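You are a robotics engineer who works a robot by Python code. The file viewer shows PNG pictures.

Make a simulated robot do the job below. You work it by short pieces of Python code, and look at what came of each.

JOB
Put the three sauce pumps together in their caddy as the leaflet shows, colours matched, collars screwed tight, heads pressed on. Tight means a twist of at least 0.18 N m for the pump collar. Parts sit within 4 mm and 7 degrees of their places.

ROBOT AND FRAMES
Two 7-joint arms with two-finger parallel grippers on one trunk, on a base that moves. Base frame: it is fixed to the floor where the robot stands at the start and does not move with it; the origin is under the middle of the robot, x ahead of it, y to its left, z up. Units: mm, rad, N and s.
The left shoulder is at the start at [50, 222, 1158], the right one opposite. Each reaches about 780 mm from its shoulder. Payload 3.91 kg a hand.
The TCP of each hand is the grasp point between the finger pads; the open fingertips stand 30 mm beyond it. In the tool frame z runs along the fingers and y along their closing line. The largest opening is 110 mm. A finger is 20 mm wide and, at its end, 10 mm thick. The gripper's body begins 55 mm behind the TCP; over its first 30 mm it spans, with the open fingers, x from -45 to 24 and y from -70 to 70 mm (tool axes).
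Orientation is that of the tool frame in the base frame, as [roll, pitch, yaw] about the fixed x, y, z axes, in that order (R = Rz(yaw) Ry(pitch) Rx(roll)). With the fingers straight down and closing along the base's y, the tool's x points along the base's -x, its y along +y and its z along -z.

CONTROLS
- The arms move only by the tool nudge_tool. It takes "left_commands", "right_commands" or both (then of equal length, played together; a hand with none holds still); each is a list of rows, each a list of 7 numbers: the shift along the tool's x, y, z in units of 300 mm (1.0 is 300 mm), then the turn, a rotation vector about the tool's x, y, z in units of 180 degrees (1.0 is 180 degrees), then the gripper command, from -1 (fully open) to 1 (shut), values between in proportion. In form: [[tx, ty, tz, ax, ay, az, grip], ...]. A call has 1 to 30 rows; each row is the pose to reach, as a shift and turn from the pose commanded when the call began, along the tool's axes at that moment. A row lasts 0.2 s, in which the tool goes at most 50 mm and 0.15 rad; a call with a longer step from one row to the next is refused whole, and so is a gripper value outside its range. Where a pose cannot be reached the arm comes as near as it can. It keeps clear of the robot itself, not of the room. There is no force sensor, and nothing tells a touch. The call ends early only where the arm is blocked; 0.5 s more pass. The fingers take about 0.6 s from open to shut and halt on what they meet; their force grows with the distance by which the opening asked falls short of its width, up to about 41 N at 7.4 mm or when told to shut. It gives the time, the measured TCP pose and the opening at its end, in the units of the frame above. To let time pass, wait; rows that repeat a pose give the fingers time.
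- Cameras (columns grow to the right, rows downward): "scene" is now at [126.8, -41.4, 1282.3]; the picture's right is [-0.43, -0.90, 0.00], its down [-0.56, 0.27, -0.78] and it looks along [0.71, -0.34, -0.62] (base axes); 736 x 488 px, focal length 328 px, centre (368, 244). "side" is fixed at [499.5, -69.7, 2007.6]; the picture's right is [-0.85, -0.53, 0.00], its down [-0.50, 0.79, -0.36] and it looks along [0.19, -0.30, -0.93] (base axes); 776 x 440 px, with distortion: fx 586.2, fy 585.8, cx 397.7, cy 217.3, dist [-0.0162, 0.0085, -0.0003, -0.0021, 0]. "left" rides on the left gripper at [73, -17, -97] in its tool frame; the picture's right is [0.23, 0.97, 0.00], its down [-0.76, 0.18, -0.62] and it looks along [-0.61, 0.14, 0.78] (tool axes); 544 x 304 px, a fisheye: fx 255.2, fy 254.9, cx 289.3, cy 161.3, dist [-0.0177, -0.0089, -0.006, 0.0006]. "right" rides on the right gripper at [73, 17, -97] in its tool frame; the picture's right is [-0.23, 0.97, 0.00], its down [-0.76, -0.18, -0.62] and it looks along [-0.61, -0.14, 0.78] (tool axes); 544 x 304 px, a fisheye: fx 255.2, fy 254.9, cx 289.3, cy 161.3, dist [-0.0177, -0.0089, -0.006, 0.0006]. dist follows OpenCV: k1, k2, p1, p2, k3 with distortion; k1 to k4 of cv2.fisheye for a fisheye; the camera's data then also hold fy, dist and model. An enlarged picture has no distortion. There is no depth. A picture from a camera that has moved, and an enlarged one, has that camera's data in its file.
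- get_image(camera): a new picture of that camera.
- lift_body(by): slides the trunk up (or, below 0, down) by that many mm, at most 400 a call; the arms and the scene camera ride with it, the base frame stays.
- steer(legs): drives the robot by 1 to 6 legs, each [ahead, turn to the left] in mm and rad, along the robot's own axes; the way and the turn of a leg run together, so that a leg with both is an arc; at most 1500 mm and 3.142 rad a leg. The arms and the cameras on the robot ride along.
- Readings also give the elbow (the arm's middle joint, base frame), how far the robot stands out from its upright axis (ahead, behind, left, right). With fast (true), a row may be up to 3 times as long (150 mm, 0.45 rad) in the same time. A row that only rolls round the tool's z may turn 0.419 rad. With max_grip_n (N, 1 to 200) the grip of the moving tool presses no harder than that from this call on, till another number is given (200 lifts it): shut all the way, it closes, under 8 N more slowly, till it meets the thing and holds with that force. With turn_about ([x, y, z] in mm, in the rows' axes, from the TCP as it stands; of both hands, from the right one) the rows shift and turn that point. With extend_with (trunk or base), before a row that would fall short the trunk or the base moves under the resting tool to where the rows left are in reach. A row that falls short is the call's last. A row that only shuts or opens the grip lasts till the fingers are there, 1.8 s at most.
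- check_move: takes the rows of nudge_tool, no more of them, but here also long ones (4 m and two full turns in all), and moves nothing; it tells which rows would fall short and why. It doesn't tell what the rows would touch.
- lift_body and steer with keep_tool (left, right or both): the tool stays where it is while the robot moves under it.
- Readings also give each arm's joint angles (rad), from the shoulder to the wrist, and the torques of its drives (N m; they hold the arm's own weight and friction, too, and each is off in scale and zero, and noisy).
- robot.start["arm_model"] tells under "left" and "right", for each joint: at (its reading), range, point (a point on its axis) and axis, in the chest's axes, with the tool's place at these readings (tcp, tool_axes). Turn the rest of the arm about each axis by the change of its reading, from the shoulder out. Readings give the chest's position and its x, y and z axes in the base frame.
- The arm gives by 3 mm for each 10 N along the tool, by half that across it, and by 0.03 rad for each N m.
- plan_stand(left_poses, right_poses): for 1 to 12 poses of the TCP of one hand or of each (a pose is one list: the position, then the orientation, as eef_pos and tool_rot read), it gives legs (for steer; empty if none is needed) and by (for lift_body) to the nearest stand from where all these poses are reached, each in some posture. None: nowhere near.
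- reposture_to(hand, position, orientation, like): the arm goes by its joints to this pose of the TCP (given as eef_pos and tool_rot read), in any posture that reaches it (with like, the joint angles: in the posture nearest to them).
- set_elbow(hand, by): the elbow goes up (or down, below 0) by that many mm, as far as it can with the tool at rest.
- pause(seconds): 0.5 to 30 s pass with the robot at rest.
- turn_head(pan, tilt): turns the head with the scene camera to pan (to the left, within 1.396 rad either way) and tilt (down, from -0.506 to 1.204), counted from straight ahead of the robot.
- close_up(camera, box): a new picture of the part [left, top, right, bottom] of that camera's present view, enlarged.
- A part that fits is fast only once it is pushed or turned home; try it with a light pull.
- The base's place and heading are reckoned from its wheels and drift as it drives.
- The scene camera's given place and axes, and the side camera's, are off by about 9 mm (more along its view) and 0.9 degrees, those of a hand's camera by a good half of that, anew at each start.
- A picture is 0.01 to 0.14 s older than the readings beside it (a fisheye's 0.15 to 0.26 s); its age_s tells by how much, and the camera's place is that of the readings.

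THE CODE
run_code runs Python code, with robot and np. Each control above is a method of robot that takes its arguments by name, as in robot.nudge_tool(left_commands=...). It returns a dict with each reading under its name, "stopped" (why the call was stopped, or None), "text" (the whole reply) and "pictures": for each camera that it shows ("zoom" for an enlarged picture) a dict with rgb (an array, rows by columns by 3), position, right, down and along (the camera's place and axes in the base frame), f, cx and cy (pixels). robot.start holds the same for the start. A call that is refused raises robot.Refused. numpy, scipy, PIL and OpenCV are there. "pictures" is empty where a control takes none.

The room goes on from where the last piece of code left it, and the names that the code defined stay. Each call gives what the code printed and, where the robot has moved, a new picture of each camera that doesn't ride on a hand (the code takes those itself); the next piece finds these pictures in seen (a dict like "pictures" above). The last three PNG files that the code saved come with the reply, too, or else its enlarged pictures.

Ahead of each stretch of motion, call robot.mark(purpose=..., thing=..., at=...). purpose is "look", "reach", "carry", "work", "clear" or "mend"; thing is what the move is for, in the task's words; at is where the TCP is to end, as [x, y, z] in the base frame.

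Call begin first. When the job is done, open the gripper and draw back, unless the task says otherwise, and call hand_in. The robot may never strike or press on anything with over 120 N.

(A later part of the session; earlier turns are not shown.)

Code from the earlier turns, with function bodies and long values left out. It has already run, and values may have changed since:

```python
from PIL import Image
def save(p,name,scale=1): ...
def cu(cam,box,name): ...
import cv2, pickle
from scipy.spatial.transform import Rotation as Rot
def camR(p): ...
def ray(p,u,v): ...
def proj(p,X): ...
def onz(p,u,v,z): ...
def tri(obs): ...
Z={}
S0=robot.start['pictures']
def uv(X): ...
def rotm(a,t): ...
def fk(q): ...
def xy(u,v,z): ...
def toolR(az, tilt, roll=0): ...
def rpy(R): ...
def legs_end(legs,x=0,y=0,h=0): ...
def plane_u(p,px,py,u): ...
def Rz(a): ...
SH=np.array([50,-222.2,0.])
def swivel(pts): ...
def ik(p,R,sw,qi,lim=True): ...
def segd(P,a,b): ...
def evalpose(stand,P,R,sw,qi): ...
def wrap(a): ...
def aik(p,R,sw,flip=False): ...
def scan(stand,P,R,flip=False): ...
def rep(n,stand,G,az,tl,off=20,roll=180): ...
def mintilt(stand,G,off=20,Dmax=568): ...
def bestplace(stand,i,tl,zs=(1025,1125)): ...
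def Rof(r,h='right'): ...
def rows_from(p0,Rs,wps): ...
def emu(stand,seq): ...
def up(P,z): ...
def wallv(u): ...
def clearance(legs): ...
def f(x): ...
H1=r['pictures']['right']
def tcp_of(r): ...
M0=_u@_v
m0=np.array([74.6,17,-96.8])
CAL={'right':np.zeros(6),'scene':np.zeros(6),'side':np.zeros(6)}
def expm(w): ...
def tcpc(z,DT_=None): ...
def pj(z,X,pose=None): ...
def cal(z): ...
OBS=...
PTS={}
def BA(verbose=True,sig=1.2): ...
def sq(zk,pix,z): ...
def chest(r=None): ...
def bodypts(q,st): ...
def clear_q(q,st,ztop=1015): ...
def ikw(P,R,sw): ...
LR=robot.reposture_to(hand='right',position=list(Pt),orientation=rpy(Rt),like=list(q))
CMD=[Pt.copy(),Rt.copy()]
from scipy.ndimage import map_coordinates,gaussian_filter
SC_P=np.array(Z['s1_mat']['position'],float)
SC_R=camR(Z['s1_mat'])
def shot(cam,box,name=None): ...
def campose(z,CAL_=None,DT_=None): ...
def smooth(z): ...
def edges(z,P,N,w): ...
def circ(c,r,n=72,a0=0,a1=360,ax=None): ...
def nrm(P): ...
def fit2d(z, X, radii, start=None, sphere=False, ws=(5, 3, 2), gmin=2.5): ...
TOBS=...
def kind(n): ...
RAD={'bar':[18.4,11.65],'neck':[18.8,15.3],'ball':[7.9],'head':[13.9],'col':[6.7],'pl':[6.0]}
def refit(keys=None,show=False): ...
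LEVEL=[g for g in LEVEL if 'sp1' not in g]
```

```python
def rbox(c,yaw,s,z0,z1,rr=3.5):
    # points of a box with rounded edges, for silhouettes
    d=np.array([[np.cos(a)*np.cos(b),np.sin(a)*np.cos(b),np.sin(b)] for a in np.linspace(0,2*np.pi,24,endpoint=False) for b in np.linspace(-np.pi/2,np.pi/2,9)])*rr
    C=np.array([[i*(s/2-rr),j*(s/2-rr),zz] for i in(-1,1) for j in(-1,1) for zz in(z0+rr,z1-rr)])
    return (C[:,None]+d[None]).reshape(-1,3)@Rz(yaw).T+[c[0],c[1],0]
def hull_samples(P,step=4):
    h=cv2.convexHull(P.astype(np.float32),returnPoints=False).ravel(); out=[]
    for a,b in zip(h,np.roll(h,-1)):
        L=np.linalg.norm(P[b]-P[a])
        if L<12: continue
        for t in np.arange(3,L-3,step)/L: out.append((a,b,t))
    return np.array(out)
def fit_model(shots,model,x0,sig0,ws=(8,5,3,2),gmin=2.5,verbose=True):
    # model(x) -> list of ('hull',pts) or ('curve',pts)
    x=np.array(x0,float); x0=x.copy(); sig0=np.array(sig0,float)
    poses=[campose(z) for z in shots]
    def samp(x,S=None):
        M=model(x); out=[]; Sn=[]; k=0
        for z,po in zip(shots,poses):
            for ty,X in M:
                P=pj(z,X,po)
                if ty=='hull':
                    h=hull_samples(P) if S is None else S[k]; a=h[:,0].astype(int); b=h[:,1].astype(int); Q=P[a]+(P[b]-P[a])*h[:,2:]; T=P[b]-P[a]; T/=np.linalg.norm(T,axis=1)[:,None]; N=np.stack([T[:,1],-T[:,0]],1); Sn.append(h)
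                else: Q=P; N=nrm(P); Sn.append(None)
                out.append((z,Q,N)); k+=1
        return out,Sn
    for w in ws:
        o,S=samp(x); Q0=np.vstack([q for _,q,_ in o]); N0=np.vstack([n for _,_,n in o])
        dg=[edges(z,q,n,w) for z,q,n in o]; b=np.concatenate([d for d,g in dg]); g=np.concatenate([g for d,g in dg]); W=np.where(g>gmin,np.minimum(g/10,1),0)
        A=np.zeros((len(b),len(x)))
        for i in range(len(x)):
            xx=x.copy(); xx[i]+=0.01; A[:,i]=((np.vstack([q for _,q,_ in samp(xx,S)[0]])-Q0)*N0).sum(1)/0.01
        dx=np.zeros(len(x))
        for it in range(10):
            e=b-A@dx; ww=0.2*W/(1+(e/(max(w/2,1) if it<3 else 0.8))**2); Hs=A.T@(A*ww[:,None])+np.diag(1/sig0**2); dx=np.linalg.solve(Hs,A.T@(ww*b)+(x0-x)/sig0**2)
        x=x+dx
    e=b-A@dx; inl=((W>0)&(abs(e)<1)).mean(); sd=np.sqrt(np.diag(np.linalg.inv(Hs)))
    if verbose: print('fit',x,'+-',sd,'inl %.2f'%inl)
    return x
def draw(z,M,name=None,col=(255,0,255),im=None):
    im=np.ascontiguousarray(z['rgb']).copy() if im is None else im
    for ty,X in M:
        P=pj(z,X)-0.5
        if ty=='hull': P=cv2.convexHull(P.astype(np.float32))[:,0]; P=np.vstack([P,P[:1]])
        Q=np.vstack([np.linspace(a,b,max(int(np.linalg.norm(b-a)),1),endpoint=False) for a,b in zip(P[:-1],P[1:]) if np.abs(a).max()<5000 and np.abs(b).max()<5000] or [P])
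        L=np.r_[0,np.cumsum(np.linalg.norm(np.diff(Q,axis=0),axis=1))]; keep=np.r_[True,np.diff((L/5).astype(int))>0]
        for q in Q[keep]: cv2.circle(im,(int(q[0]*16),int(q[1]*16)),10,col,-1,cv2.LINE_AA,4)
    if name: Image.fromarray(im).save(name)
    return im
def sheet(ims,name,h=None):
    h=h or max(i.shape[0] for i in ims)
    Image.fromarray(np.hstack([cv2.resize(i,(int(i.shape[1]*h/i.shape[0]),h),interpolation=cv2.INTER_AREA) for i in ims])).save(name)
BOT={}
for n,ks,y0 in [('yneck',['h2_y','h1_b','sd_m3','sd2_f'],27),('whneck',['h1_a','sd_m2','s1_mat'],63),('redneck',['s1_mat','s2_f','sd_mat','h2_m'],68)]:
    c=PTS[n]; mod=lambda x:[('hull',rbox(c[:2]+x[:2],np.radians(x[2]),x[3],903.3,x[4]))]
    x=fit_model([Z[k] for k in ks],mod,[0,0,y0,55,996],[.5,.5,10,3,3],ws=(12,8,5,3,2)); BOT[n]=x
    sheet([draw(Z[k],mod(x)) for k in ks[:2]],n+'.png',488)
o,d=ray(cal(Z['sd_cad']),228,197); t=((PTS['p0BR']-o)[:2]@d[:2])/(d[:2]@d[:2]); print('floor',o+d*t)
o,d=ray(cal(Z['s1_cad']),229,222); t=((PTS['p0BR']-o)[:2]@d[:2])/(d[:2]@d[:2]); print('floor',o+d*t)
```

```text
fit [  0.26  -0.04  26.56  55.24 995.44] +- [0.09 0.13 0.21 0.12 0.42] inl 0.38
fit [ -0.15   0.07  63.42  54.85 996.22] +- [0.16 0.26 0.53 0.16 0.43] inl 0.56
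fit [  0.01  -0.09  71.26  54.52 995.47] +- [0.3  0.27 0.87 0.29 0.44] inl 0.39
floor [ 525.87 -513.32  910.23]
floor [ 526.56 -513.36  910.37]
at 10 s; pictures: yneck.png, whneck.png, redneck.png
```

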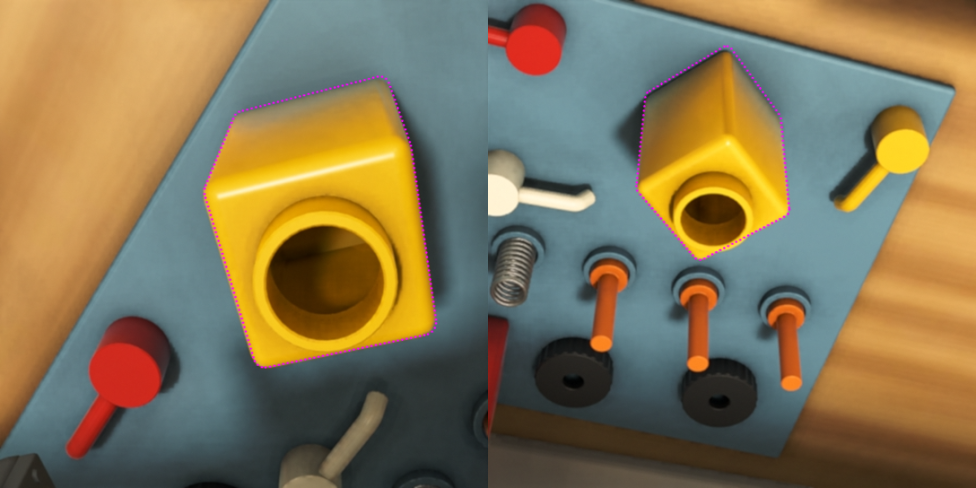

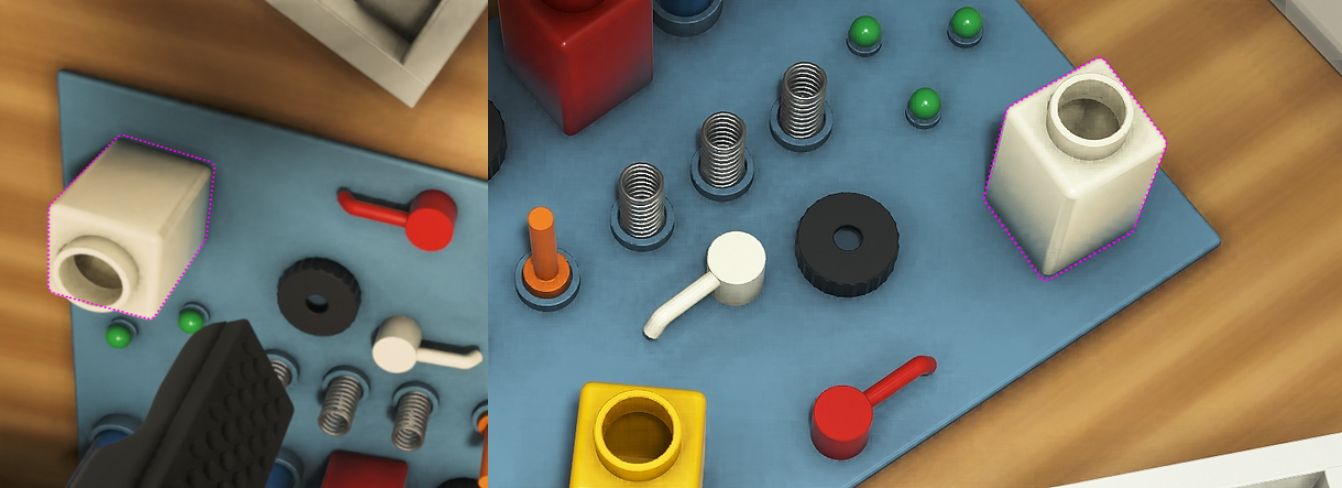

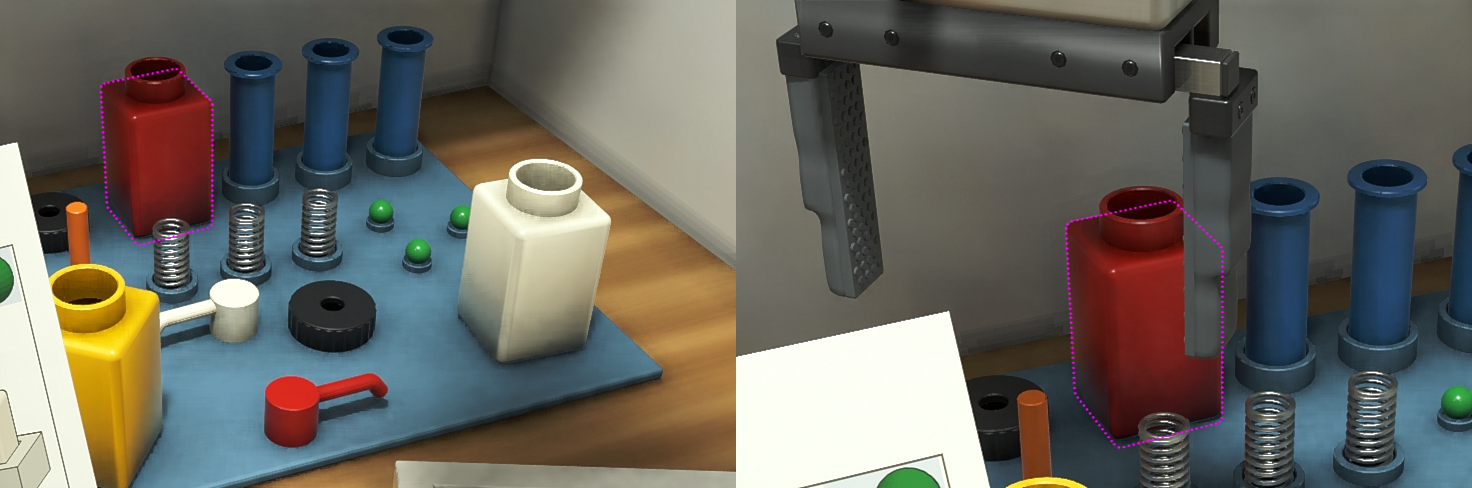

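```python
for n,ks,y0 in [('yneck',['h2_y','h1_b','sd_m2','sd_mat'],26.6),('whneck',['h1_a','sd_m2','s1_mat'],63.4),('redneck',['s1_mat','s2_f','sd_mat','h2_m','sd_m3'],71)]:
    c=PTS[n]; mod=lambda x:[('hull',rbox(c[:2]+x[:2],np.radians(x[2]),x[3],x[5],x[4]))]
    x=fit_model([Z[k] for k in ks],mod,[0,0,y0,55,995.5,906],[.5,.5,10,3,3,3],ws=(6,5,3,2)); BOT[n]=x
def rect(c,yaw,L,W,z,n=30):
    cs=np.array([[-L/2,-W/2],[L/2,-W/2],[L/2,W/2],[-L/2,W/2]]); out=[]
    for a,b in zip(cs,np.roll(cs,-1,0)):
        P=np.linspace(a,b,n)[1:-1]; out.append(('curve',np.c_[P,np.full(len(P),z)]@Rz(yaw).T+[c[0],c[1],0]))
    return out
def caddy_model(x):
    c=x[:2]; yaw=np.radians(x[2]); e=np.array([np.cos(yaw),np.sin(yaw)]); M=rect(c,yaw,x[4],x[5],x[3],40)
    for i in (1,0,-1): M+=rect(c+e*i*x[6],yaw,x[7],x[7],x[3],20)
    return M
c=(PTS['cBL']+PTS['cBR']+PTS['cFL']+PTS['cFR'])/4
CAD=fit_model([Z[k] for k in ['s1_cad','h1_cad','sd_cad','h2_c']],caddy_model,[c[0],c[1],43.4,941,262.4,90,85.6,58.3],[2,2,1,2,2,2,2,2],ws=(3,2,2))
def pocket(i): return np.r_[CAD[:2]+np.array([np.cos(np.radians(CAD[2])),np.sin(np.radians(CAD[2]))])*CAD[6]*(1-i),CAD[3]]
print([pocket(i) for i in range(3)])
def cyl(c,r,z0,z1): return np.vstack([circ([c[0],c[1],z0],r,96),circ([c[0],c[1],z1],r,96)])
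sheet([draw(Z['s1_mat'],[('curve',circ([*PTS['rhead'][:2],906],13.9)),('curve',circ([*PTS['whead'][:2],906],13.9)),('curve',circ([*PTS['collar'][:2],906],25)),('curve',circ(PTS['collar'],25))])],'a.png',976)
```

```text
fit [  0.26  -0.15  26.68  55.24 995.38 905.47] +- [0.09 0.12 0.24 0.14 0.38 0.6 ] inl 0.49
fit [ -0.11   0.14  63.55  54.94 996.18 905.75] +- [0.16 0.26 0.49 0.16 0.42 0.45] inl 0.64
fit [  0.13   0.02  69.89  54.89 995.22 907.98] +- [0.24 0.26 0.56 0.24 0.43 0.39] inl 0.39
fit [ 465.68 -531.15   43.43  940.75  262.88   91.44   85.66   58.32] +- [0.05 0.08 0.04 0.12 0.17 0.18 0.08 0.1 ] inl 0.66
[array([ 527.88, -472.27,  940.75]), array([ 465.68, -531.15,  940.75]), array([ 403.48, -590.04,  940.75])]
at 10 s; pictures: a.png
```

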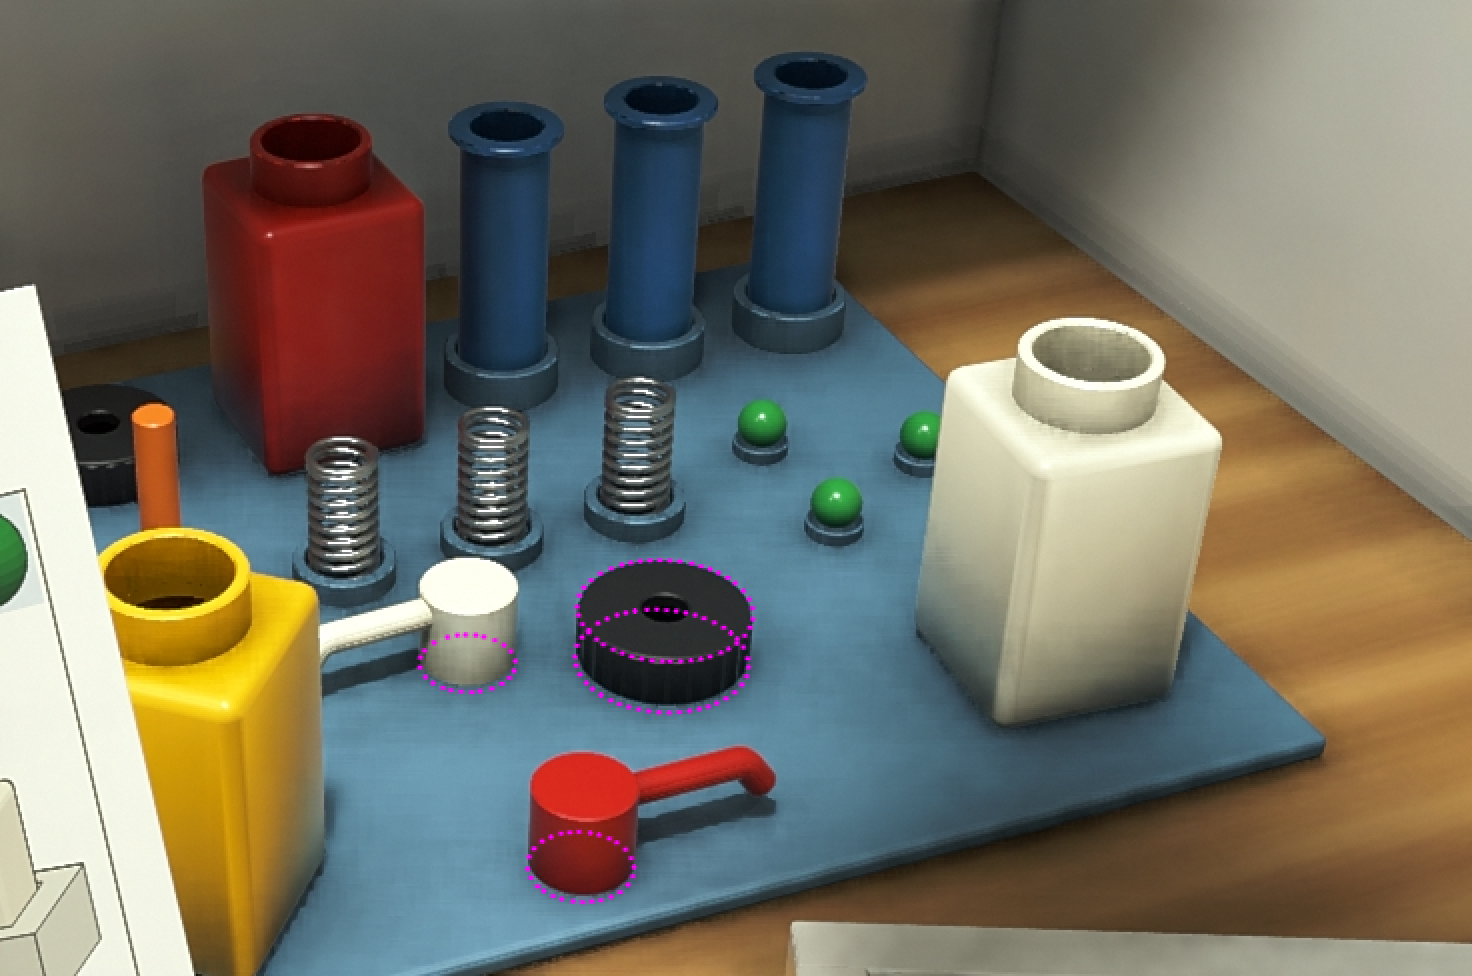

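```python
from scipy.spatial.transform import Slerp
def gv(w): return float(np.clip(1-2*w/110.2,-1,1))
GRIP=[-1.0]
def path(wps,vmax=42,amax=14,blend=25,wmax=0.13,vend=None):
    # wps: list of (pos,R,grip[,vmax on the way there]); returns rows as (pos,R,grip), corners rounded
    P=[CMD[0]]+[np.array(w[0],float) for w in wps]; Rs=[CMD[1]]+[w[1] for w in wps]; G=[GRIP[0]]+[w[2] for w in wps]; VM=[w[3] if len(w)>3 else vmax for w in wps]
    n=len(wps); L=np.array([max(np.linalg.norm(P[i+1]-P[i]),Rot.from_matrix(Rs[i].T@Rs[i+1]).magnitude()*40,1e-3) for i in range(n)]); S=np.r_[0,np.cumsum(L)]
    s=np.linspace(0,S[-1],1200); lin=lambda t:np.stack([np.interp(t,S,[p[k] for p in P]) for k in range(3)],-1); X=lin(s)
    for i in range(1,n):
        b=min(blend,L[i-1]*0.45,L[i]*0.45); m=abs(s-S[i])<b; t=((s[m]-S[i]+b)/(2*b))[:,None]
        X[m]=(1-t)**2*lin(S[i]-b)+2*t*(1-t)*P[i]+t**2*lin(S[i]+b)
    RR=Slerp(S,Rot.from_matrix(np.array(Rs)))(np.clip(s,0,S[-1])); gg=np.interp(s,S,G)
    seg=np.clip(np.searchsorted(S,s[1:])-1,0,n-1); dx=np.linalg.norm(np.diff(X,axis=0),axis=1); da=(RR[:-1].inv()*RR[1:]).magnitude(); ds=s[1]-s[0]
    v=ds/np.maximum(np.maximum(dx/np.array(VM)[seg],da/wmax),1e-9)
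    v[0]=min(v[0],np.sqrt(amax*ds)); v[-1]=min(v[-1],np.sqrt(amax*ds))
    for i in range(1,len(v)): v[i]=min(v[i],np.sqrt(v[i-1]**2+2*amax*ds))
    for i in range(len(v)-2,-1,-1): v[i]=min(v[i],np.sqrt(v[i+1]**2+2*amax*ds))
    T=np.r_[0,np.cumsum(ds/v)]; N=max(int(np.ceil(T[-1])),1); j=np.clip(np.searchsorted(T,np.arange(1,N+1)*T[-1]/N-1e-9),0,len(s)-1); j[-1]=len(s)-1
    out=[(X[k],RR[int(k)].as_matrix(),float(gg[k])) for k in j]; out[-1]=(P[-1],Rs[-1],float(G[-1])); return out
def run(rows,quiet=False,**kw):
    global LR
    for i in range(0,len(rows),30):
        ch=rows[i:i+30]; LR=robot.nudge_tool(right_commands=[[float(a) for a in r] for r in rows_from(CMD[0],CMD[1],ch)],**kw)
        CMD[0]=np.array(ch[-1][0]); CMD[1]=ch[-1][1]; GRIP[0]=ch[-1][2]
        if LR['stopped']: print('STOPPED',LR['text']); raise RuntimeError('stopped')
    if not quiet: status(len(rows))
def status(n=''):
    p,R=tcp_of(LR); print('rows',n,'t',LR['time'],'tcp',p,'err',p-CMD[0],'rot mrad',Rot.from_matrix(R@CMD[1].T).as_rotvec()*1000,'w',LR['right_grip_width'],'\n  q',np.array(LR['right_joint angles']),'tq',np.array(LR['right_joint torques']),'elbow',uv(np.array(LR['right_elbow'])).round(),'cz',LR['chest position'][2],LR['robot x, y, heading'])
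def check(rows):
    st=max(1,int(np.ceil(len(rows)/30))); rr=rows[::-1][::st][::-1]
    return robot.check_move(right_commands=[[float(a) for a in r] for r in rows_from(CMD[0],CMD[1],rr)])['text']
def go(wps,**kw):
    kk={k:kw.pop(k) for k in list(kw) if k in('max_grip_n','quiet')}
    rows=path(wps,**kw); t=check(rows)
    if 'every row' not in t: print(t); raise RuntimeError('reach')
    run(rows,**kk)
def grip(g,**kw): run([(CMD[0],CMD[1],g)],**kw)
Gy=np.r_[PTS['yneck'][:2],1000]; Ry=toolR(26.6-90,0,180)
go([(Gy+[0,0,50],Ry,gv(74)),(Gy,Ry,gv(70),25)])
Z['h3']=shot('right',[160,60,420,300],'a.png')
```

```text
rows 7 t 12.0 tcp [ 727.2 -400.4  998.8] err [ 1.68 -0.62 -1.2 ] rot mrad [-0.71  1.42  0.95] w 69.8 
  q [ 1.35  1.12 -1.39  1.44  1.48 -1.54  1.52] tq [15.01  4.64  7.52  1.33 -0.04  0.15 -0.08] elbow [ 615. -276. 1205.] cz 1230.4 [214.6, -36.0, 0.102]
at 12 s; pictures: scene, side, a.png
```

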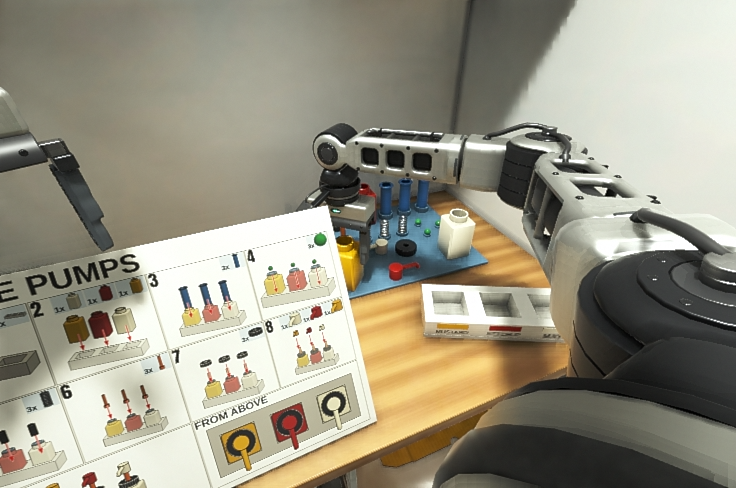

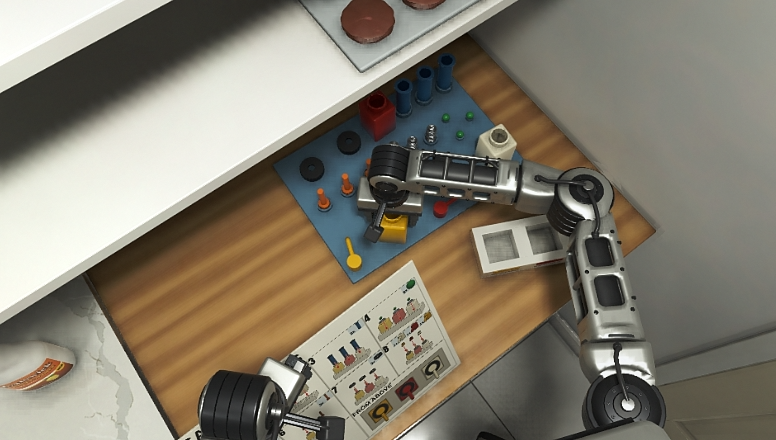

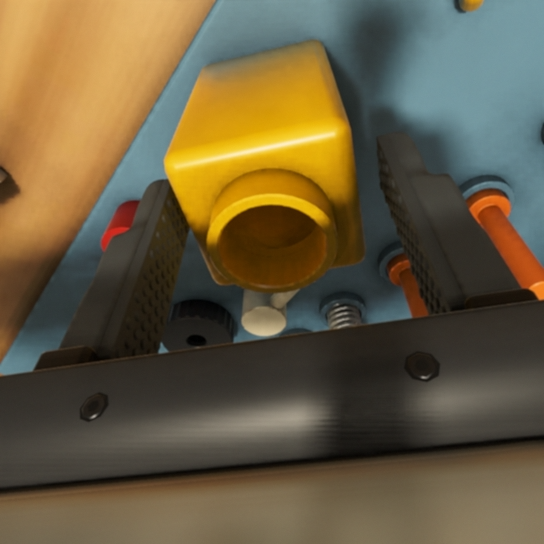

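```python
def addobs(k,names,ws=(6,4,2),show=True):
    OBS.setdefault(k,{})
    for n in names:
        kd=kind(n); c0=pj(Z[k],PTS[n])[0]; c,rr,inl=fit2d(Z[k],PTS[n],RAD[kd],sphere=kd=='ball',ws=ws); good=inl>0.45 and np.abs(rr/RAD[kd]-1).max()<0.06
        if good: OBS[k][n]=tuple(c)
        if show: print(k,n,'px off',(c-c0).round(1),'mm/px %.2f'%(np.linalg.norm(PTS[n]-campose(Z[k])[0])/Z[k]['f']),rr,round(inl,2),good)
def around(cam,X,rad,name=None):
    # enlarged picture round a world point; rad in mm
    if cam=='right':
        o,R=campose({'cam':'right','tcp':tcp_of(LR),'t':LR['time']}); p=dict(H1,position=o,right=R[:,0],down=R[:,1],along=R[:,2])
    elif cam=='scene':
        o,R=campose({'cam':'scene','cz':LR['chest position'][2]}); p=dict(S0['scene'],position=o,right=R[:,0],down=R[:,1],along=R[:,2])
    else:
        o,R=campose(dict(S0['side'],cam='side')); p=dict(S0['side'],position=o,right=R[:,0],down=R[:,1],along=R[:,2])
    c=proj(p,X)[0]; h,w=p['rgb'].shape[:2]; r=max(p['f']*rad/np.linalg.norm(X-o),(w if cam=='right' else h)/12)
    b=[max(c[0]-r,0),max(c[1]-r,0),min(c[0]+r,w),min(c[1]+r,h)]
    return shot(cam,b,name)
Z['h3y']=around('right',PTS['yneck'],40); addobs('h3y',['yneck','whead'])
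draw(Z['h3y'],[('curve',circ(PTS['yneck'],r)) for r in RAD['neck']]+[('curve',circ(PTS['whead'],13.9))],'a.png');
```

```text
h3y yneck px off [-1.  -4.4] mm/px 0.16 [19.08 15.38] 0.24 False
h3y whead px off [-0.5 -4.1] mm/px 0.37 [13.48] 0.18 False
at 12 s; pictures: a.png
```

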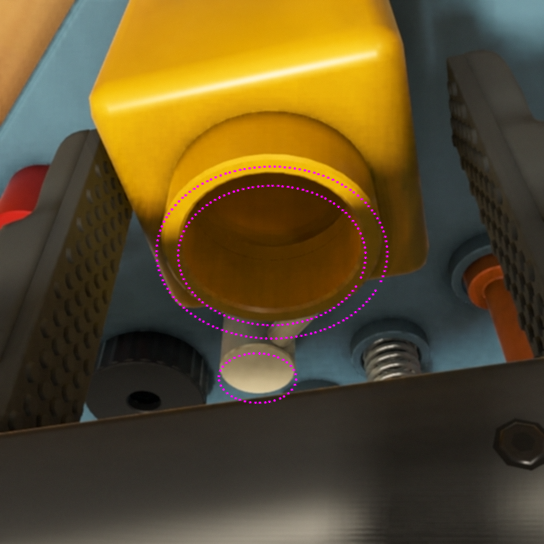

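```python
for k in ['h3','h3y']: print(Z[k]['position'],Z[k]['along']*1000,Z[k]['age_s'])
r=robot.get_image(camera='right'); print(r['text'],r['taken'],r['pictures']['right']['position'])
p,R=tcp_of(LR); print(p+R@m0)
LR=robot.pause(seconds=0.5); status()
Z['h3y']=around('right',PTS['yneck'],40); addobs('h3y',['yneck','whead']); print(Z['h3y']['position'])
draw(Z['h3y'],[('curve',circ(PTS['yneck'],r)) for r in RAD['neck']]+[('curve',circ(PTS['whead'],13.9))],'a.png');
```

```text
[ 708.  -327.1 1094.6] [ 144.  -605.4 -782.8] 0.218
[ 708.  -327.1 1094.6] [ 144.  -605.4 -782.8] 0.218
taken  [ 708.  -327.1 1094.6]
[ 709.07 -326.03 1095.57]
rows  t 12.5 tcp [ 726.  -399.9  999.4] err [ 0.48 -0.12 -0.6 ] rot mrad [-0.71  1.42  0.95] w 69.8 
  q [ 1.35  1.12 -1.39  1.44  1.48 -1.54  1.52] tq [15.5   4.64  7.5   0.98  0.02  0.05 -0.07] elbow [ 615. -276. 1205.] cz 1230.4 [214.6, -36.0, 0.102]
h3y yneck px off [-2.2 -3.1] mm/px 0.16 [18.62 15.12] 0.69 True
h3y whead px off [-1.2 -1.9] mm/px 0.37 [13.82] 0.61 True
[ 708.6 -327.5 1096.4]
at 13 s; pictures: scene, side, a.png
```

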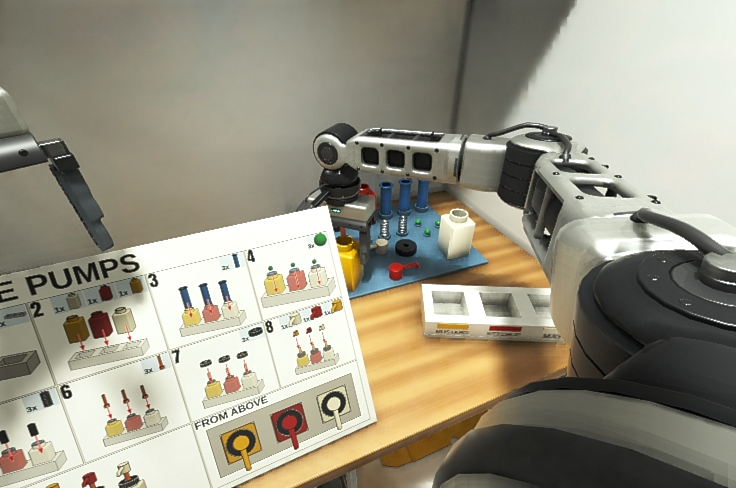

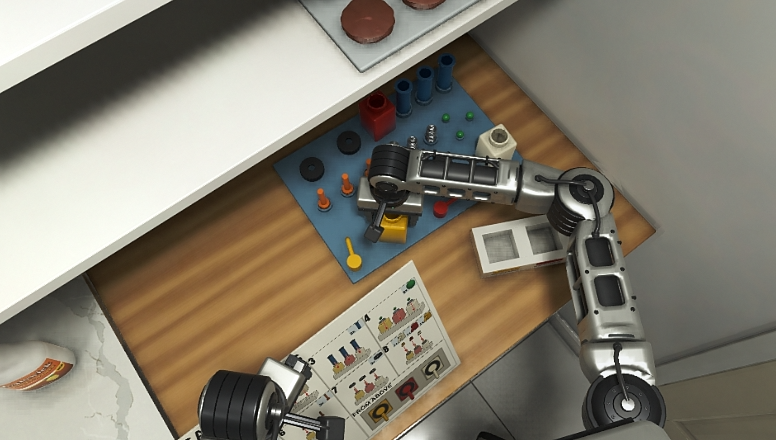

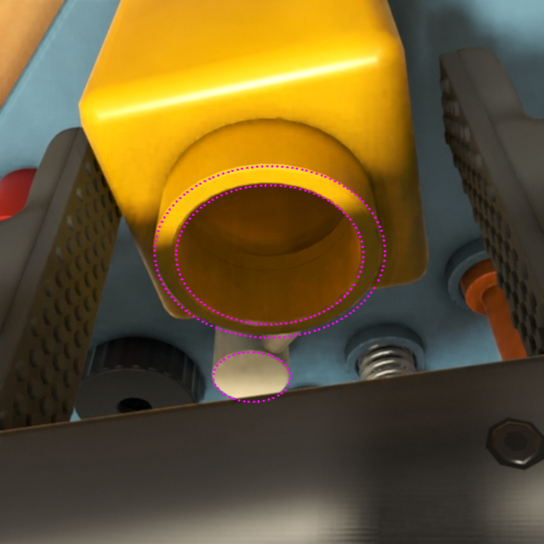

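```python
Z['h3p']=shot('right',[330,90,440,200]); 
def settle(s=0.5):
    global LR
    LR=robot.pause(seconds=s); status('-')
def relgrasp(X):
    p,R=tcpc({'tcp':tcp_of(LR),'t':LR['time']}); return R.T@(X-p)
grip(1.0,max_grip_n=30)
inh=relgrasp(PTS['yneck']); print('neck in hand',inh)
Rp=toolR(CAD[2]-90,0,180); 
tp=np.r_[pocket(0)[:2],0]-Rp@np.r_[inh[0],0,0]; tp[2]=CMD[0][2]+(941+7-905.5)
robot.mark(purpose='carry',thing='mustard bottle',at=[float(tp[0]),float(tp[1]),1004.5])
p0=CMD[0].copy()
go([(p0+[0,0,58],Ry,1.0),(tp+[0,0,14],Rp,1.0),(tp,Rp,1.0,15)],blend=22)
settle()
Z['h4']=shot('right',[110,0,440,230],'a.png'); Z['s4']=around('scene',pocket(0)+[0,0,20],60,'b.png'); Z['d4']=around('side',pocket(0),60,'c.png')
```

```text
rows 1 t 13.5 tcp [ 726.  -399.9  999.6] err [ 0.48 -0.12 -0.4 ] rot mrad [-0.71  1.42  0.95] w 55.8 
  q [ 1.35  1.13 -1.39  1.44  1.48 -1.54  1.52] tq [14.8   4.27  7.52  0.96  0.    0.05 -0.07] elbow [ 615. -276. 1205.] cz 1230.4 [214.6, -36.0, 0.102]
neck in hand [  0.32  -0.4  -10.22]
rows 10 t 16.0 tcp [ 527.5 -472.3 1043.5] err [-0.61  0.2   1.  ] rot mrad [-6.02  2.   -0.85] w 55.4 
  q [ 1.46  1.86 -1.46  2.09  1.59 -1.56  1.15] tq [ 4.52  3.37  7.57  0.47  0.12 -0.04 -0.07] elbow [ 448. -405. 1239.] cz 1227.4 [214.6, -36.0, 0.102]
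rows - t 16.5 tcp [ 527.5 -472.3 1043.8] err [-0.61  0.2   1.3 ] rot mrad [-4.65  0.55 -0.85] w 55.4 
  q [ 1.46  1.86 -1.46  2.09  1.59 -1.56  1.15] tq [ 4.22  2.84  7.32 -0.04  0.    0.05 -0.07] elbow [ 448. -405. 1238.] cz 1227.4 [214.6, -36.0, 0.102]
at 16 s; pictures: scene, side, a.png, b.png, c.png
```

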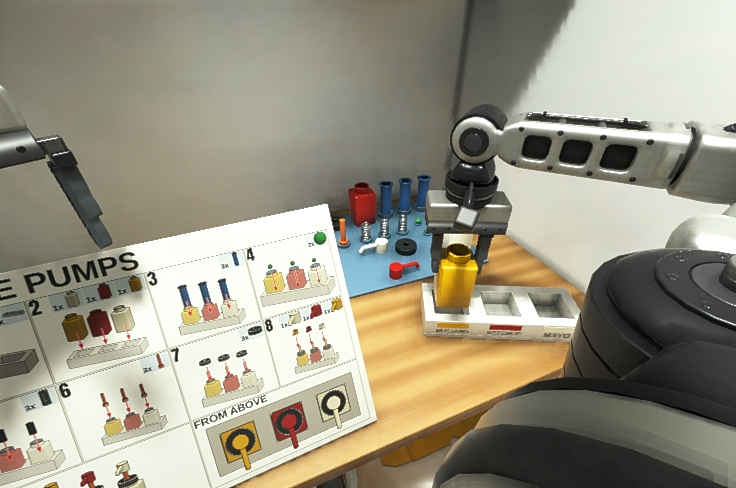

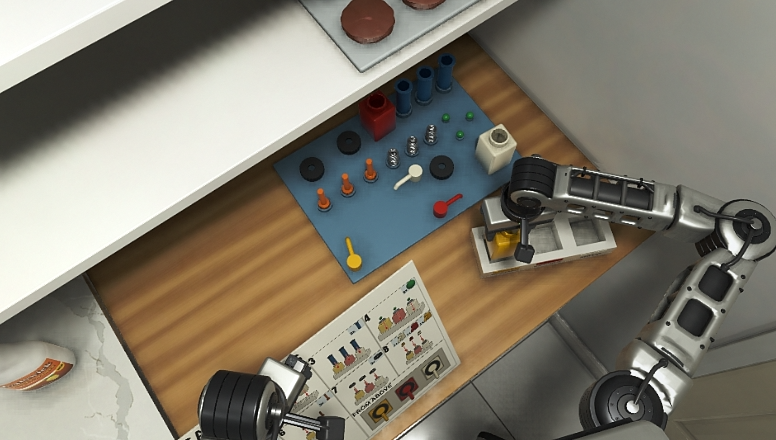

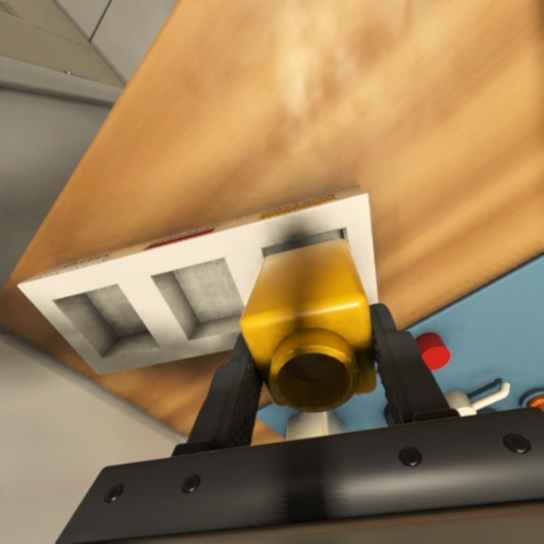

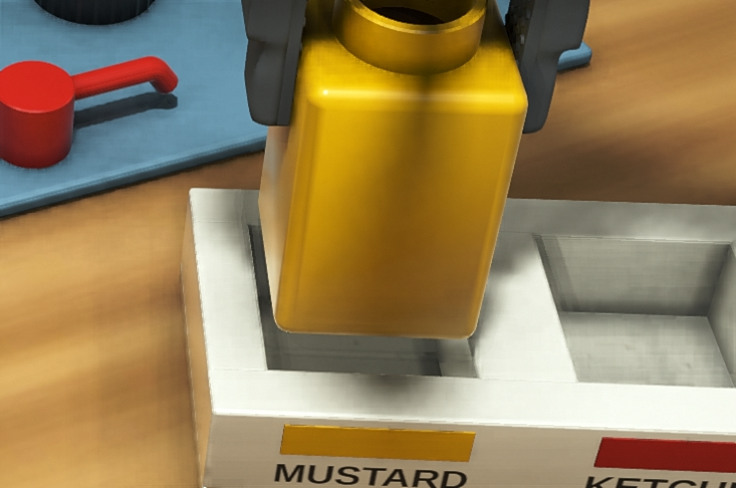

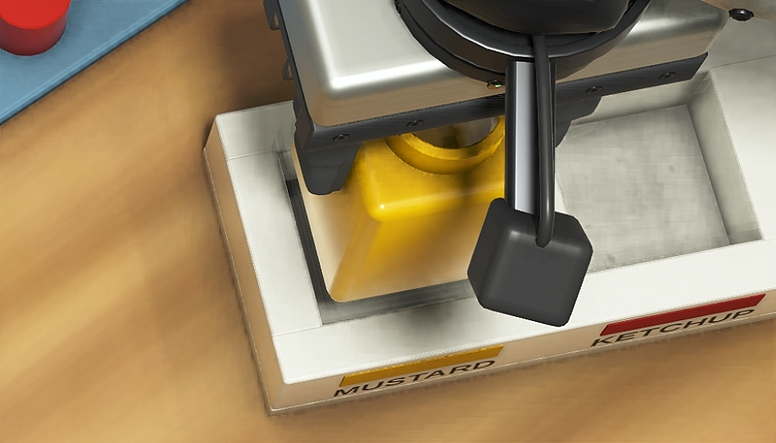

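```python
def cadcorners(x):
    c=x[:2]; yaw=np.radians(x[2]); e=np.array([np.cos(yaw),np.sin(yaw)]); b=np.array([e[1],-e[0]]); D={}
    for nm,(i,j) in dict(BL=(1,1),BR=(-1,1),FL=(1,-1),FR=(-1,-1)).items():
        D['c'+nm]=np.r_[c+e*i*x[4]/2+b*j*x[5]/2,x[3]]
        for k in range(3): D[f'p{k}{nm}']=np.r_[c+e*(1-k)*x[6]+e*i*x[7]/2+b*j*x[7]/2,x[3]]
    return D
def fitcad(k,verbose=True,ws=(6,4,3,2)):
    x=fit_model([Z[k]],lambda x:caddy_model(np.r_[x,CAD[4:]]),CAD[:4],[1.5,1.5,0.5,0.7],ws=ws,verbose=False)
    if verbose: print(k,'caddy shift',x-CAD[:4])
    return np.r_[x,CAD[4:]]
Z['h4c']=around('right',pocket(0)+[-25,-25,0],75)
for k in ['h4c','s4','d4']: fitcad(k)
def botmod(x):
    P=rbox([0,0],np.radians(x[3]),55.2,0,x[6]); return [('hull',P@expm(np.radians([x[4],x[5],0])).T+x[:3])]
p,R=tcp_of(LR)
x=fit_model([Z[k] for k in ['h4c','s4','d4']],botmod,[*pocket(0)[:2],950,CAD[2],0,0,89],[2,2,3,1,.5,.5,3],ws=(8,5,3,2))
print('foot - pocket',x[:3]-pocket(0),'foot in hand',R.T@(x[:3]-p))
sheet([draw(Z[k],botmod(x),im=draw(Z[k],caddy_model(CAD),col=(0,255,255))) for k in ['h4c','s4']],'a.png',544)
```

```text
h4c caddy shift [-0.92 -0.57  0.1  -0.53]
s4 caddy shift [-0.5   0.75 -0.11 -0.61]
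d4 caddy shift [-0.1   0.12  0.02 -0.02]
fit [ 528.55 -472.27  950.26   43.21    0.32   -0.29   89.04] +- [0.1  0.15 0.25 0.2  0.18 0.14 0.34] inl 0.32
foot - pocket [0.67 0.   9.51] foot in hand [-0.41  1.12 93.54]
at 16 s; pictures: a.png
```

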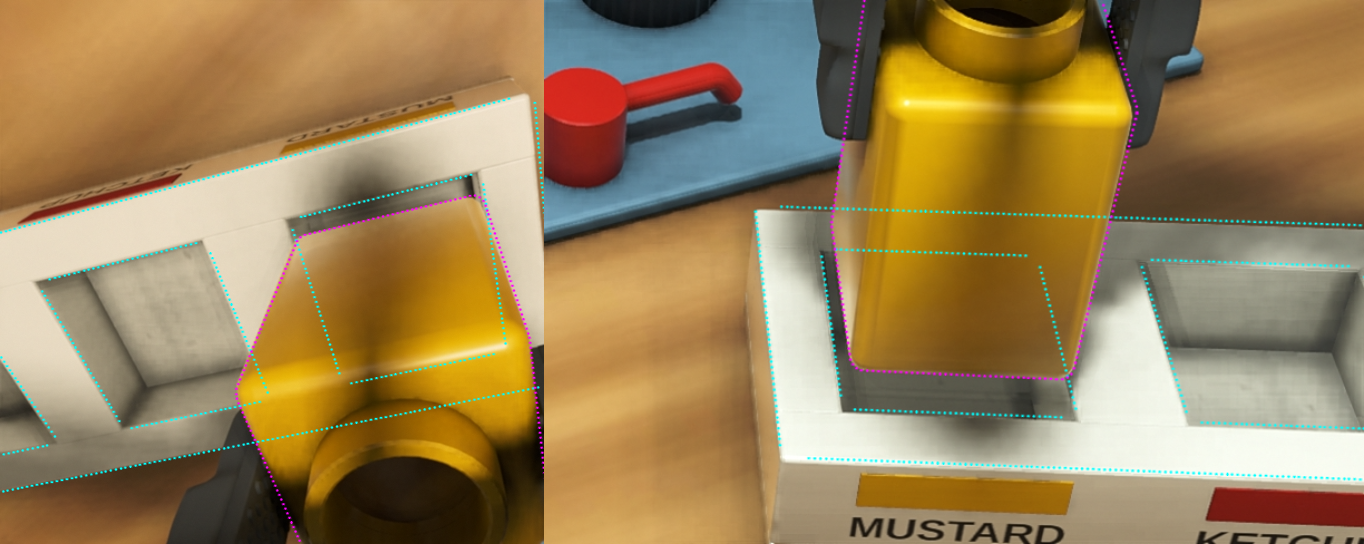

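```python
_campose=campose
def campose(z,CAL_=None,DT_=None):
    o,R=_campose(z,CAL_,DT_)
    if 'corr' in z and CAL_ is None:
        c=z['corr']; E=expm(c[3:]/1000); o=z['piv']+E@(o-z['piv'])+c[:3]; R=E@R
    return o,R
def register(z,M,piv,sig=(0.7,0.7,0.5,2,2,2),ws=(6,4,3,2),verbose=True):
    # moves the camera of this picture so that the known model M fits
    z.pop('corr',None); z['piv']=np.array(piv,float)
    def mod(x): return [(t,(X-z['piv']-x[:3])@expm(x[3:]/1000)+z['piv']) for t,X in M]
    x=fit_model([z],mod,np.zeros(6),sig,ws=ws,verbose=False); z['corr']=x
    if verbose: print(z['cam'],'registered',x)
def addcad(k,names,sig=1.0):
    z=Z[k]; register(z,caddy_model(CAD),pocket(1),sig=(2,2,2,8,8,8)); D=cadcorners(CAD); OBS.setdefault(k,{})
    for n in names: OBS[k][n]=tuple(pj(z,D[n])[0])
    z['sig']=sig; z.pop('corr')
Z['h4d']=around('right',pocket(2)+[0,0,0],75)
addcad('h4c',['p0FL','p0FR','p1FL','p1FR','p1BR'])
addcad('h4d',['p2FL','p2FR','p2BR','p2BL','p1FR','p1BR'])
addcad('s4',['p0FL','p0FR','p0BL','p1FL','p1BL','p1BR'])
Z['h4m']=around('right',PTS['rhead']+[40,-20,0],80); addobs('h4m',['rhead','whead'])
BA(sig=0.7)
CAD=fit_model([Z[k] for k in ['s1_cad','h1_cad','sd_cad','h2_c','h4c','h4d','s4']],caddy_model,CAD,[2,2,1,2,2,2,2,2],ws=(3,2,2))
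for k in ['h4c','s4','d4']: register(Z[k],caddy_model(CAD),pocket(0))
x=fit_model([Z[k] for k in ['h4c','s4','d4']],botmod,[*pocket(0)[:2],950,CAD[2],0,0,89],[2,2,3,1,.5,.5,3],ws=(8,5,3,2))
print('foot - pocket',x[:3]-pocket(0))
sheet([draw(Z[k],botmod(x),im=draw(Z[k],caddy_model(CAD),col=(0,255,255))) for k in ['h4c','s4']],'a.png',544)
```

```text
right registered [ 0.91  0.59  0.66  2.55 -2.71 -0.74]
right registered [ 0.79  0.29  0.1   1.63 -1.02  0.35]
scene registered [ 0.22 -0.35  1.12 -0.73  2.1   0.87]
h4m rhead px off [-4.9 -1.3] mm/px 0.38 [13.77] 0.68 True
h4m whead px off [-0.6 -3.5] mm/px 0.48 [12.55] 0.28 False
right [ 2.93 -0.36 -0.42 10.4  -5.95 -3.83] +- [0.33 0.3  0.79 1.38 1.54 1.73]
scene [-2.96  2.01 -8.33  0.46 -5.02 13.18] +- [1.18 1.35 0.89 1.83 1.91 1.59]
side [-0.31 -5.5   7.72  0.69 -3.6   3.95] +- [2.08 2.13 1.56 1.94 1.89 1.87]
finger [ 9.44 29.99] cost 62.55778249751516 ptsd [0.58 0.68 0.96]
DT 7.1 [-0.26 -0.17 -0.   -0.23  0.62  0.44]
DT 10.3 [-0.18 -0.03 -0.2  -0.37  0.26 -0.65]
DT 12.5 [ 0.15 -0.03  0.07 -0.08 -0.08  0.12]
DT 16.5 [ 0.32  0.25  0.11  0.29 -0.46 -0.05]
s1_mat rms 0.52 max 0.7 bar2 | s1_cad rms 1.13 max 1.8 p0BL | h1_cad rms 0.72 max 1.7 p0FL | h1_a rms 0.61 max 0.8 whneck | h1_b rms 0.25 max 0.5 col1 | sd_cad rms 0.59 max 1.2 p1FL | sd_m1 rms 0.22 max 0.3 ballB | sd_m2 rms 0.33 max 0.7 matc | sd_m3 rms 0.27 max 0.5 col2 | sd_mat rms 0.80 max 0.9 redneck | h2_y rms 0.27 max 0.3 yneck | h2_m rms 0.22 max 0.3 ballB | h2_p rms 0.32 max 0.5 col1 | h2_c rms 1.01 max 1.4 p2BL | s2_f rms 0.99 max 1.5 redneck | sd2_f rms 0.37 max 0.4 rhead | h3y rms 0.14 max 0.2 whead | h4c rms 0.41 max 0.6 p1BR | h4d rms 0.62 max 0.9 p2BR | s4 rms 3.17 max 3.6 p1FL | h4m rms 0.63 max 0.6 rhead | 
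fit [ 465.04 -531.52   43.44  940.12  263.45   91.63   85.84   58.36] +- [0.04 0.07 0.04 0.1  0.14 0.14 0.07 0.08] inl 0.50
right registered [ 0.1   0.03  0.22  0.21 -0.16 -0.46]
scene registered [ 0.48 -0.6   0.55 -0.62  0.66  0.43]
side registered [ 0.18 -0.11  0.02  0.06  0.04  0.14]
fit [ 528.16 -472.58  950.69   43.11    0.14    0.28   88.24] +- [0.09 0.14 0.24 0.18 0.17 0.12 0.35] inl 0.43
foot - pocket [ 0.78 -0.08 10.58]
at 16 s; pictures: a.png
```

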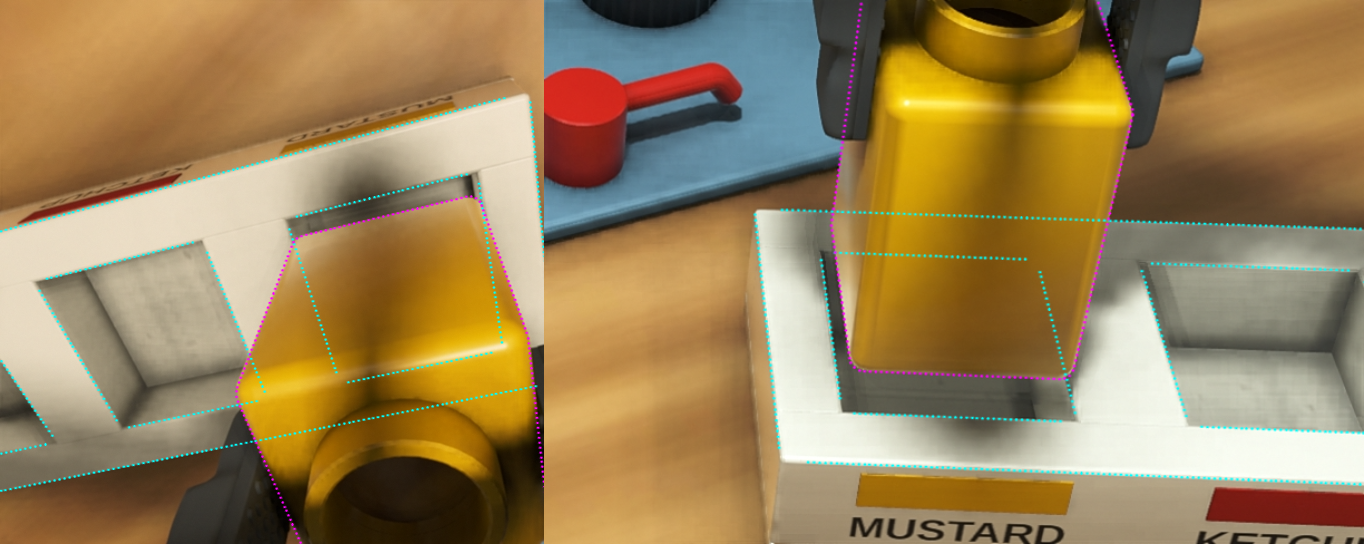

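```python
tp=CMD[0]+[-0.7,0.1,0]
go([(tp+[0,0,-4],Rp,1.0,10),(tp+[0,0,-40.3],Rp,1.0,12)],amax=8)
robot.mark(purpose='clear',thing='mustard bottle',at=[float(tp[0]),float(tp[1]),1070])
grip(gv(68))
def scanpose(n,G,az,tl,off,sws=range(-40,61,10),roll=180):
    R=toolR(az,tl,roll); P=G-off*R[:,2]
    for sw in sws:
        s=ikw(P,R,sw)
        if s is None: print(n,'unreachable'); return
        if s[1]>0.03: print(n,az,tl,sw,s[0],'m %.2f'%s[1],clear_q(s[0],chest()).round(),'D %.0f'%np.linalg.norm(s[3]-SH))
scanpose('pick',np.r_[PTS['redneck'][:2],986],-20.1,32,16,sws=(-10,10))
for az in (-46.6,43.4,-136.6):
    for z in (989,1045): scanpose('place%d'%z,np.r_[pocket(1)[:2],z],az,32,16,sws=range(-30,61,15))
```

```text
rows 5 t 17.7 tcp [ 526.5 -472.8 1002.5] err [-0.91 -0.4   0.3 ] rot mrad [-5.33  1.28 -2.85] w 55.4 
  q [ 1.39  1.85 -1.55  2.09  1.53 -1.41  1.16] tq [ 3.83  3.53  7.24  0.32 -0.05  0.12 -0.1 ] elbow [ 453. -404. 1241.] cz 1227.4 [214.6, -36.0, 0.102]
rows 1 t 18.3 tcp [ 526.6 -472.9 1002.6] err [-0.81 -0.5   0.4 ] rot mrad [-3.92  1.23  0.16] w 68.0 
  q [ 1.39  1.85 -1.55  2.09  1.53 -1.41  1.16] tq [ 3.68  3.69  7.    0.41  0.02  0.   -0.07] elbow [ 453. -404. 1241.] cz 1227.5 [214.6, -36.0, 0.102]
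pick -20.1 32 -10 [ 1.3   0.92 -1.22  0.62  1.29 -0.96  0.15] m 0.58 [219. 135. 246.  98.] D 570
pick -20.1 32 10 [ 1.47  0.94 -1.69  0.62  1.61 -0.85  0.17] m 0.58 [219. 139. 224. 105.] D 570
place989 -46.6 32 -30 [-0.88  0.53  1.08  2.46  0.72 -1.56  0.75] m 0.05 [103. 176. 332. -20.] D 233
place989 -46.6 32 -15 [ 2.    2.5  -2.01  2.46  0.78 -1.39  0.93] m 0.05 [ 71. 176. 332.  42.] D 233
place989 -46.6 32 0 [ 1.71  2.4  -1.92  2.46  0.81 -1.21  1.12] m 0.05 [ 51. 176. 332. 105.] D 233
place989 -46.6 32 15 [ 1.38  2.33 -1.79  2.46  0.8  -1.03  1.31] m 0.05 [ 45. 176. 331. 115.] D 233
place989 -46.6 32 30 [ 1.03  2.3  -1.62  2.46  0.75 -0.85  1.53] m 0.05 [ 54. 176. 331. 124.] D 233
place989 -46.6 32 45 [ 0.66  2.31 -1.45  2.46  0.63 -0.69  1.81] m 0.05 [ 76. 176. 323. 133.] D 233
place989 -46.6 32 60 [ 0.32  2.36 -1.3   2.46  0.41 -0.57  2.18] m 0.05 [110. 176. 286. 139.] D 233
place989 43.4 32 -30 [-0.88  0.68  1.27  1.9   1.63 -1.65 -1.1 ] m 0.28 [ 54. 259. 299.  -1.] D 372
place989 43.4 32 -15 [ 2.    2.4  -1.86  1.9   1.78 -1.44 -1.12] m 0.17 [ 54. 259. 299.  53.] D 372
place989 43.4 32 0 [ 1.72  2.34 -1.82  1.9   1.94 -1.23 -1.19] m 0.22 [ 46. 259. 299. 105.] D 372
place989 43.4 32 15 [ 1.42  2.3  -1.75  1.9   2.14 -1.04 -1.3 ] m 0.27 [ 43. 259. 299. 114.] D 372
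place989 43.4 32 30 [ 1.1   2.27 -1.67  1.9   2.38 -0.87 -1.47] m 0.30 [ 49. 259. 299. 122.] D 372
place989 43.4 32 45 [ 0.77  2.26 -1.57  1.9   2.7  -0.75 -1.71] m 0.16 [ 54. 259. 298. 129.] D 372
place1045 43.4 32 -30 [-0.96  0.76  1.43  1.93  1.75 -1.71 -1.  ] m 0.19 [ 54. 266. 252.  26.] D 367
place1045 43.4 32 -15 [ 1.89  2.36 -1.66  1.93  1.9  -1.5  -1.05] m 0.21 [ 50. 266. 252.  81.] D 367
place1045 43.4 32 0 [ 1.59  2.34 -1.6   1.93  2.06 -1.3  -1.14] m 0.22 [ 45. 266. 252. 140.] D 367
place1045 43.4 32 15 [ 1.28  2.34 -1.54  1.93  2.25 -1.12 -1.27] m 0.22 [ 48. 266. 252. 166.] D 367
place1045 43.4 32 30 [ 0.98  2.36 -1.48  1.93  2.48 -0.97 -1.45] m 0.21 [ 54. 266. 252. 174.] D 367
place1045 43.4 32 45 [ 0.69  2.38 -1.42  1.93  2.77 -0.86 -1.69] m 0.09 [ 54. 266. 252. 182.] D 367
place989 -136.6 32 15 [ 0.96  1.77 -1.28  2.07  1.35 -1.78  2.82] m 0.18 [ 58. 123. 264. 115.] D 334
place989 -136.6 32 30 [ 0.24  1.9  -0.71  2.07  1.48 -1.56  2.85] m 0.15 [ 78. 123. 245. 123.] D 334
place989 -136.6 32 45 [-0.09  2.08 -0.56  2.07  1.61 -1.33  2.86] m 0.14 [112. 123. 209. 130.] D 334
place989 -136.6 32 60 [-0.29  2.27 -0.53  2.07  1.75 -1.1   2.83] m 0.17 [157. 123. 178. 136.] D 334
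place1045 -136.6 32 15 [ 0.75  1.86 -0.93  2.09  1.48 -1.85  2.77] m 0.15 [ 59. 123. 211. 167.] D 328
place1045 -136.6 32 30 [ 0.31  2.02 -0.65  2.09  1.61 -1.62  2.78] m 0.22 [ 82. 123. 210. 176.] D 328
place1045 -136.6 32 45 [ 0.06  2.2  -0.57  2.09  1.73 -1.4   2.76] m 0.24 [119. 123. 197. 183.] D 328
place1045 -136.6 32 60 [-0.13  2.39 -0.57  2.09  1.88 -1.17  2.7 ] m 0.17 [167. 123. 181. 189.] D 328
at 18 s; pictures: scene, side
```

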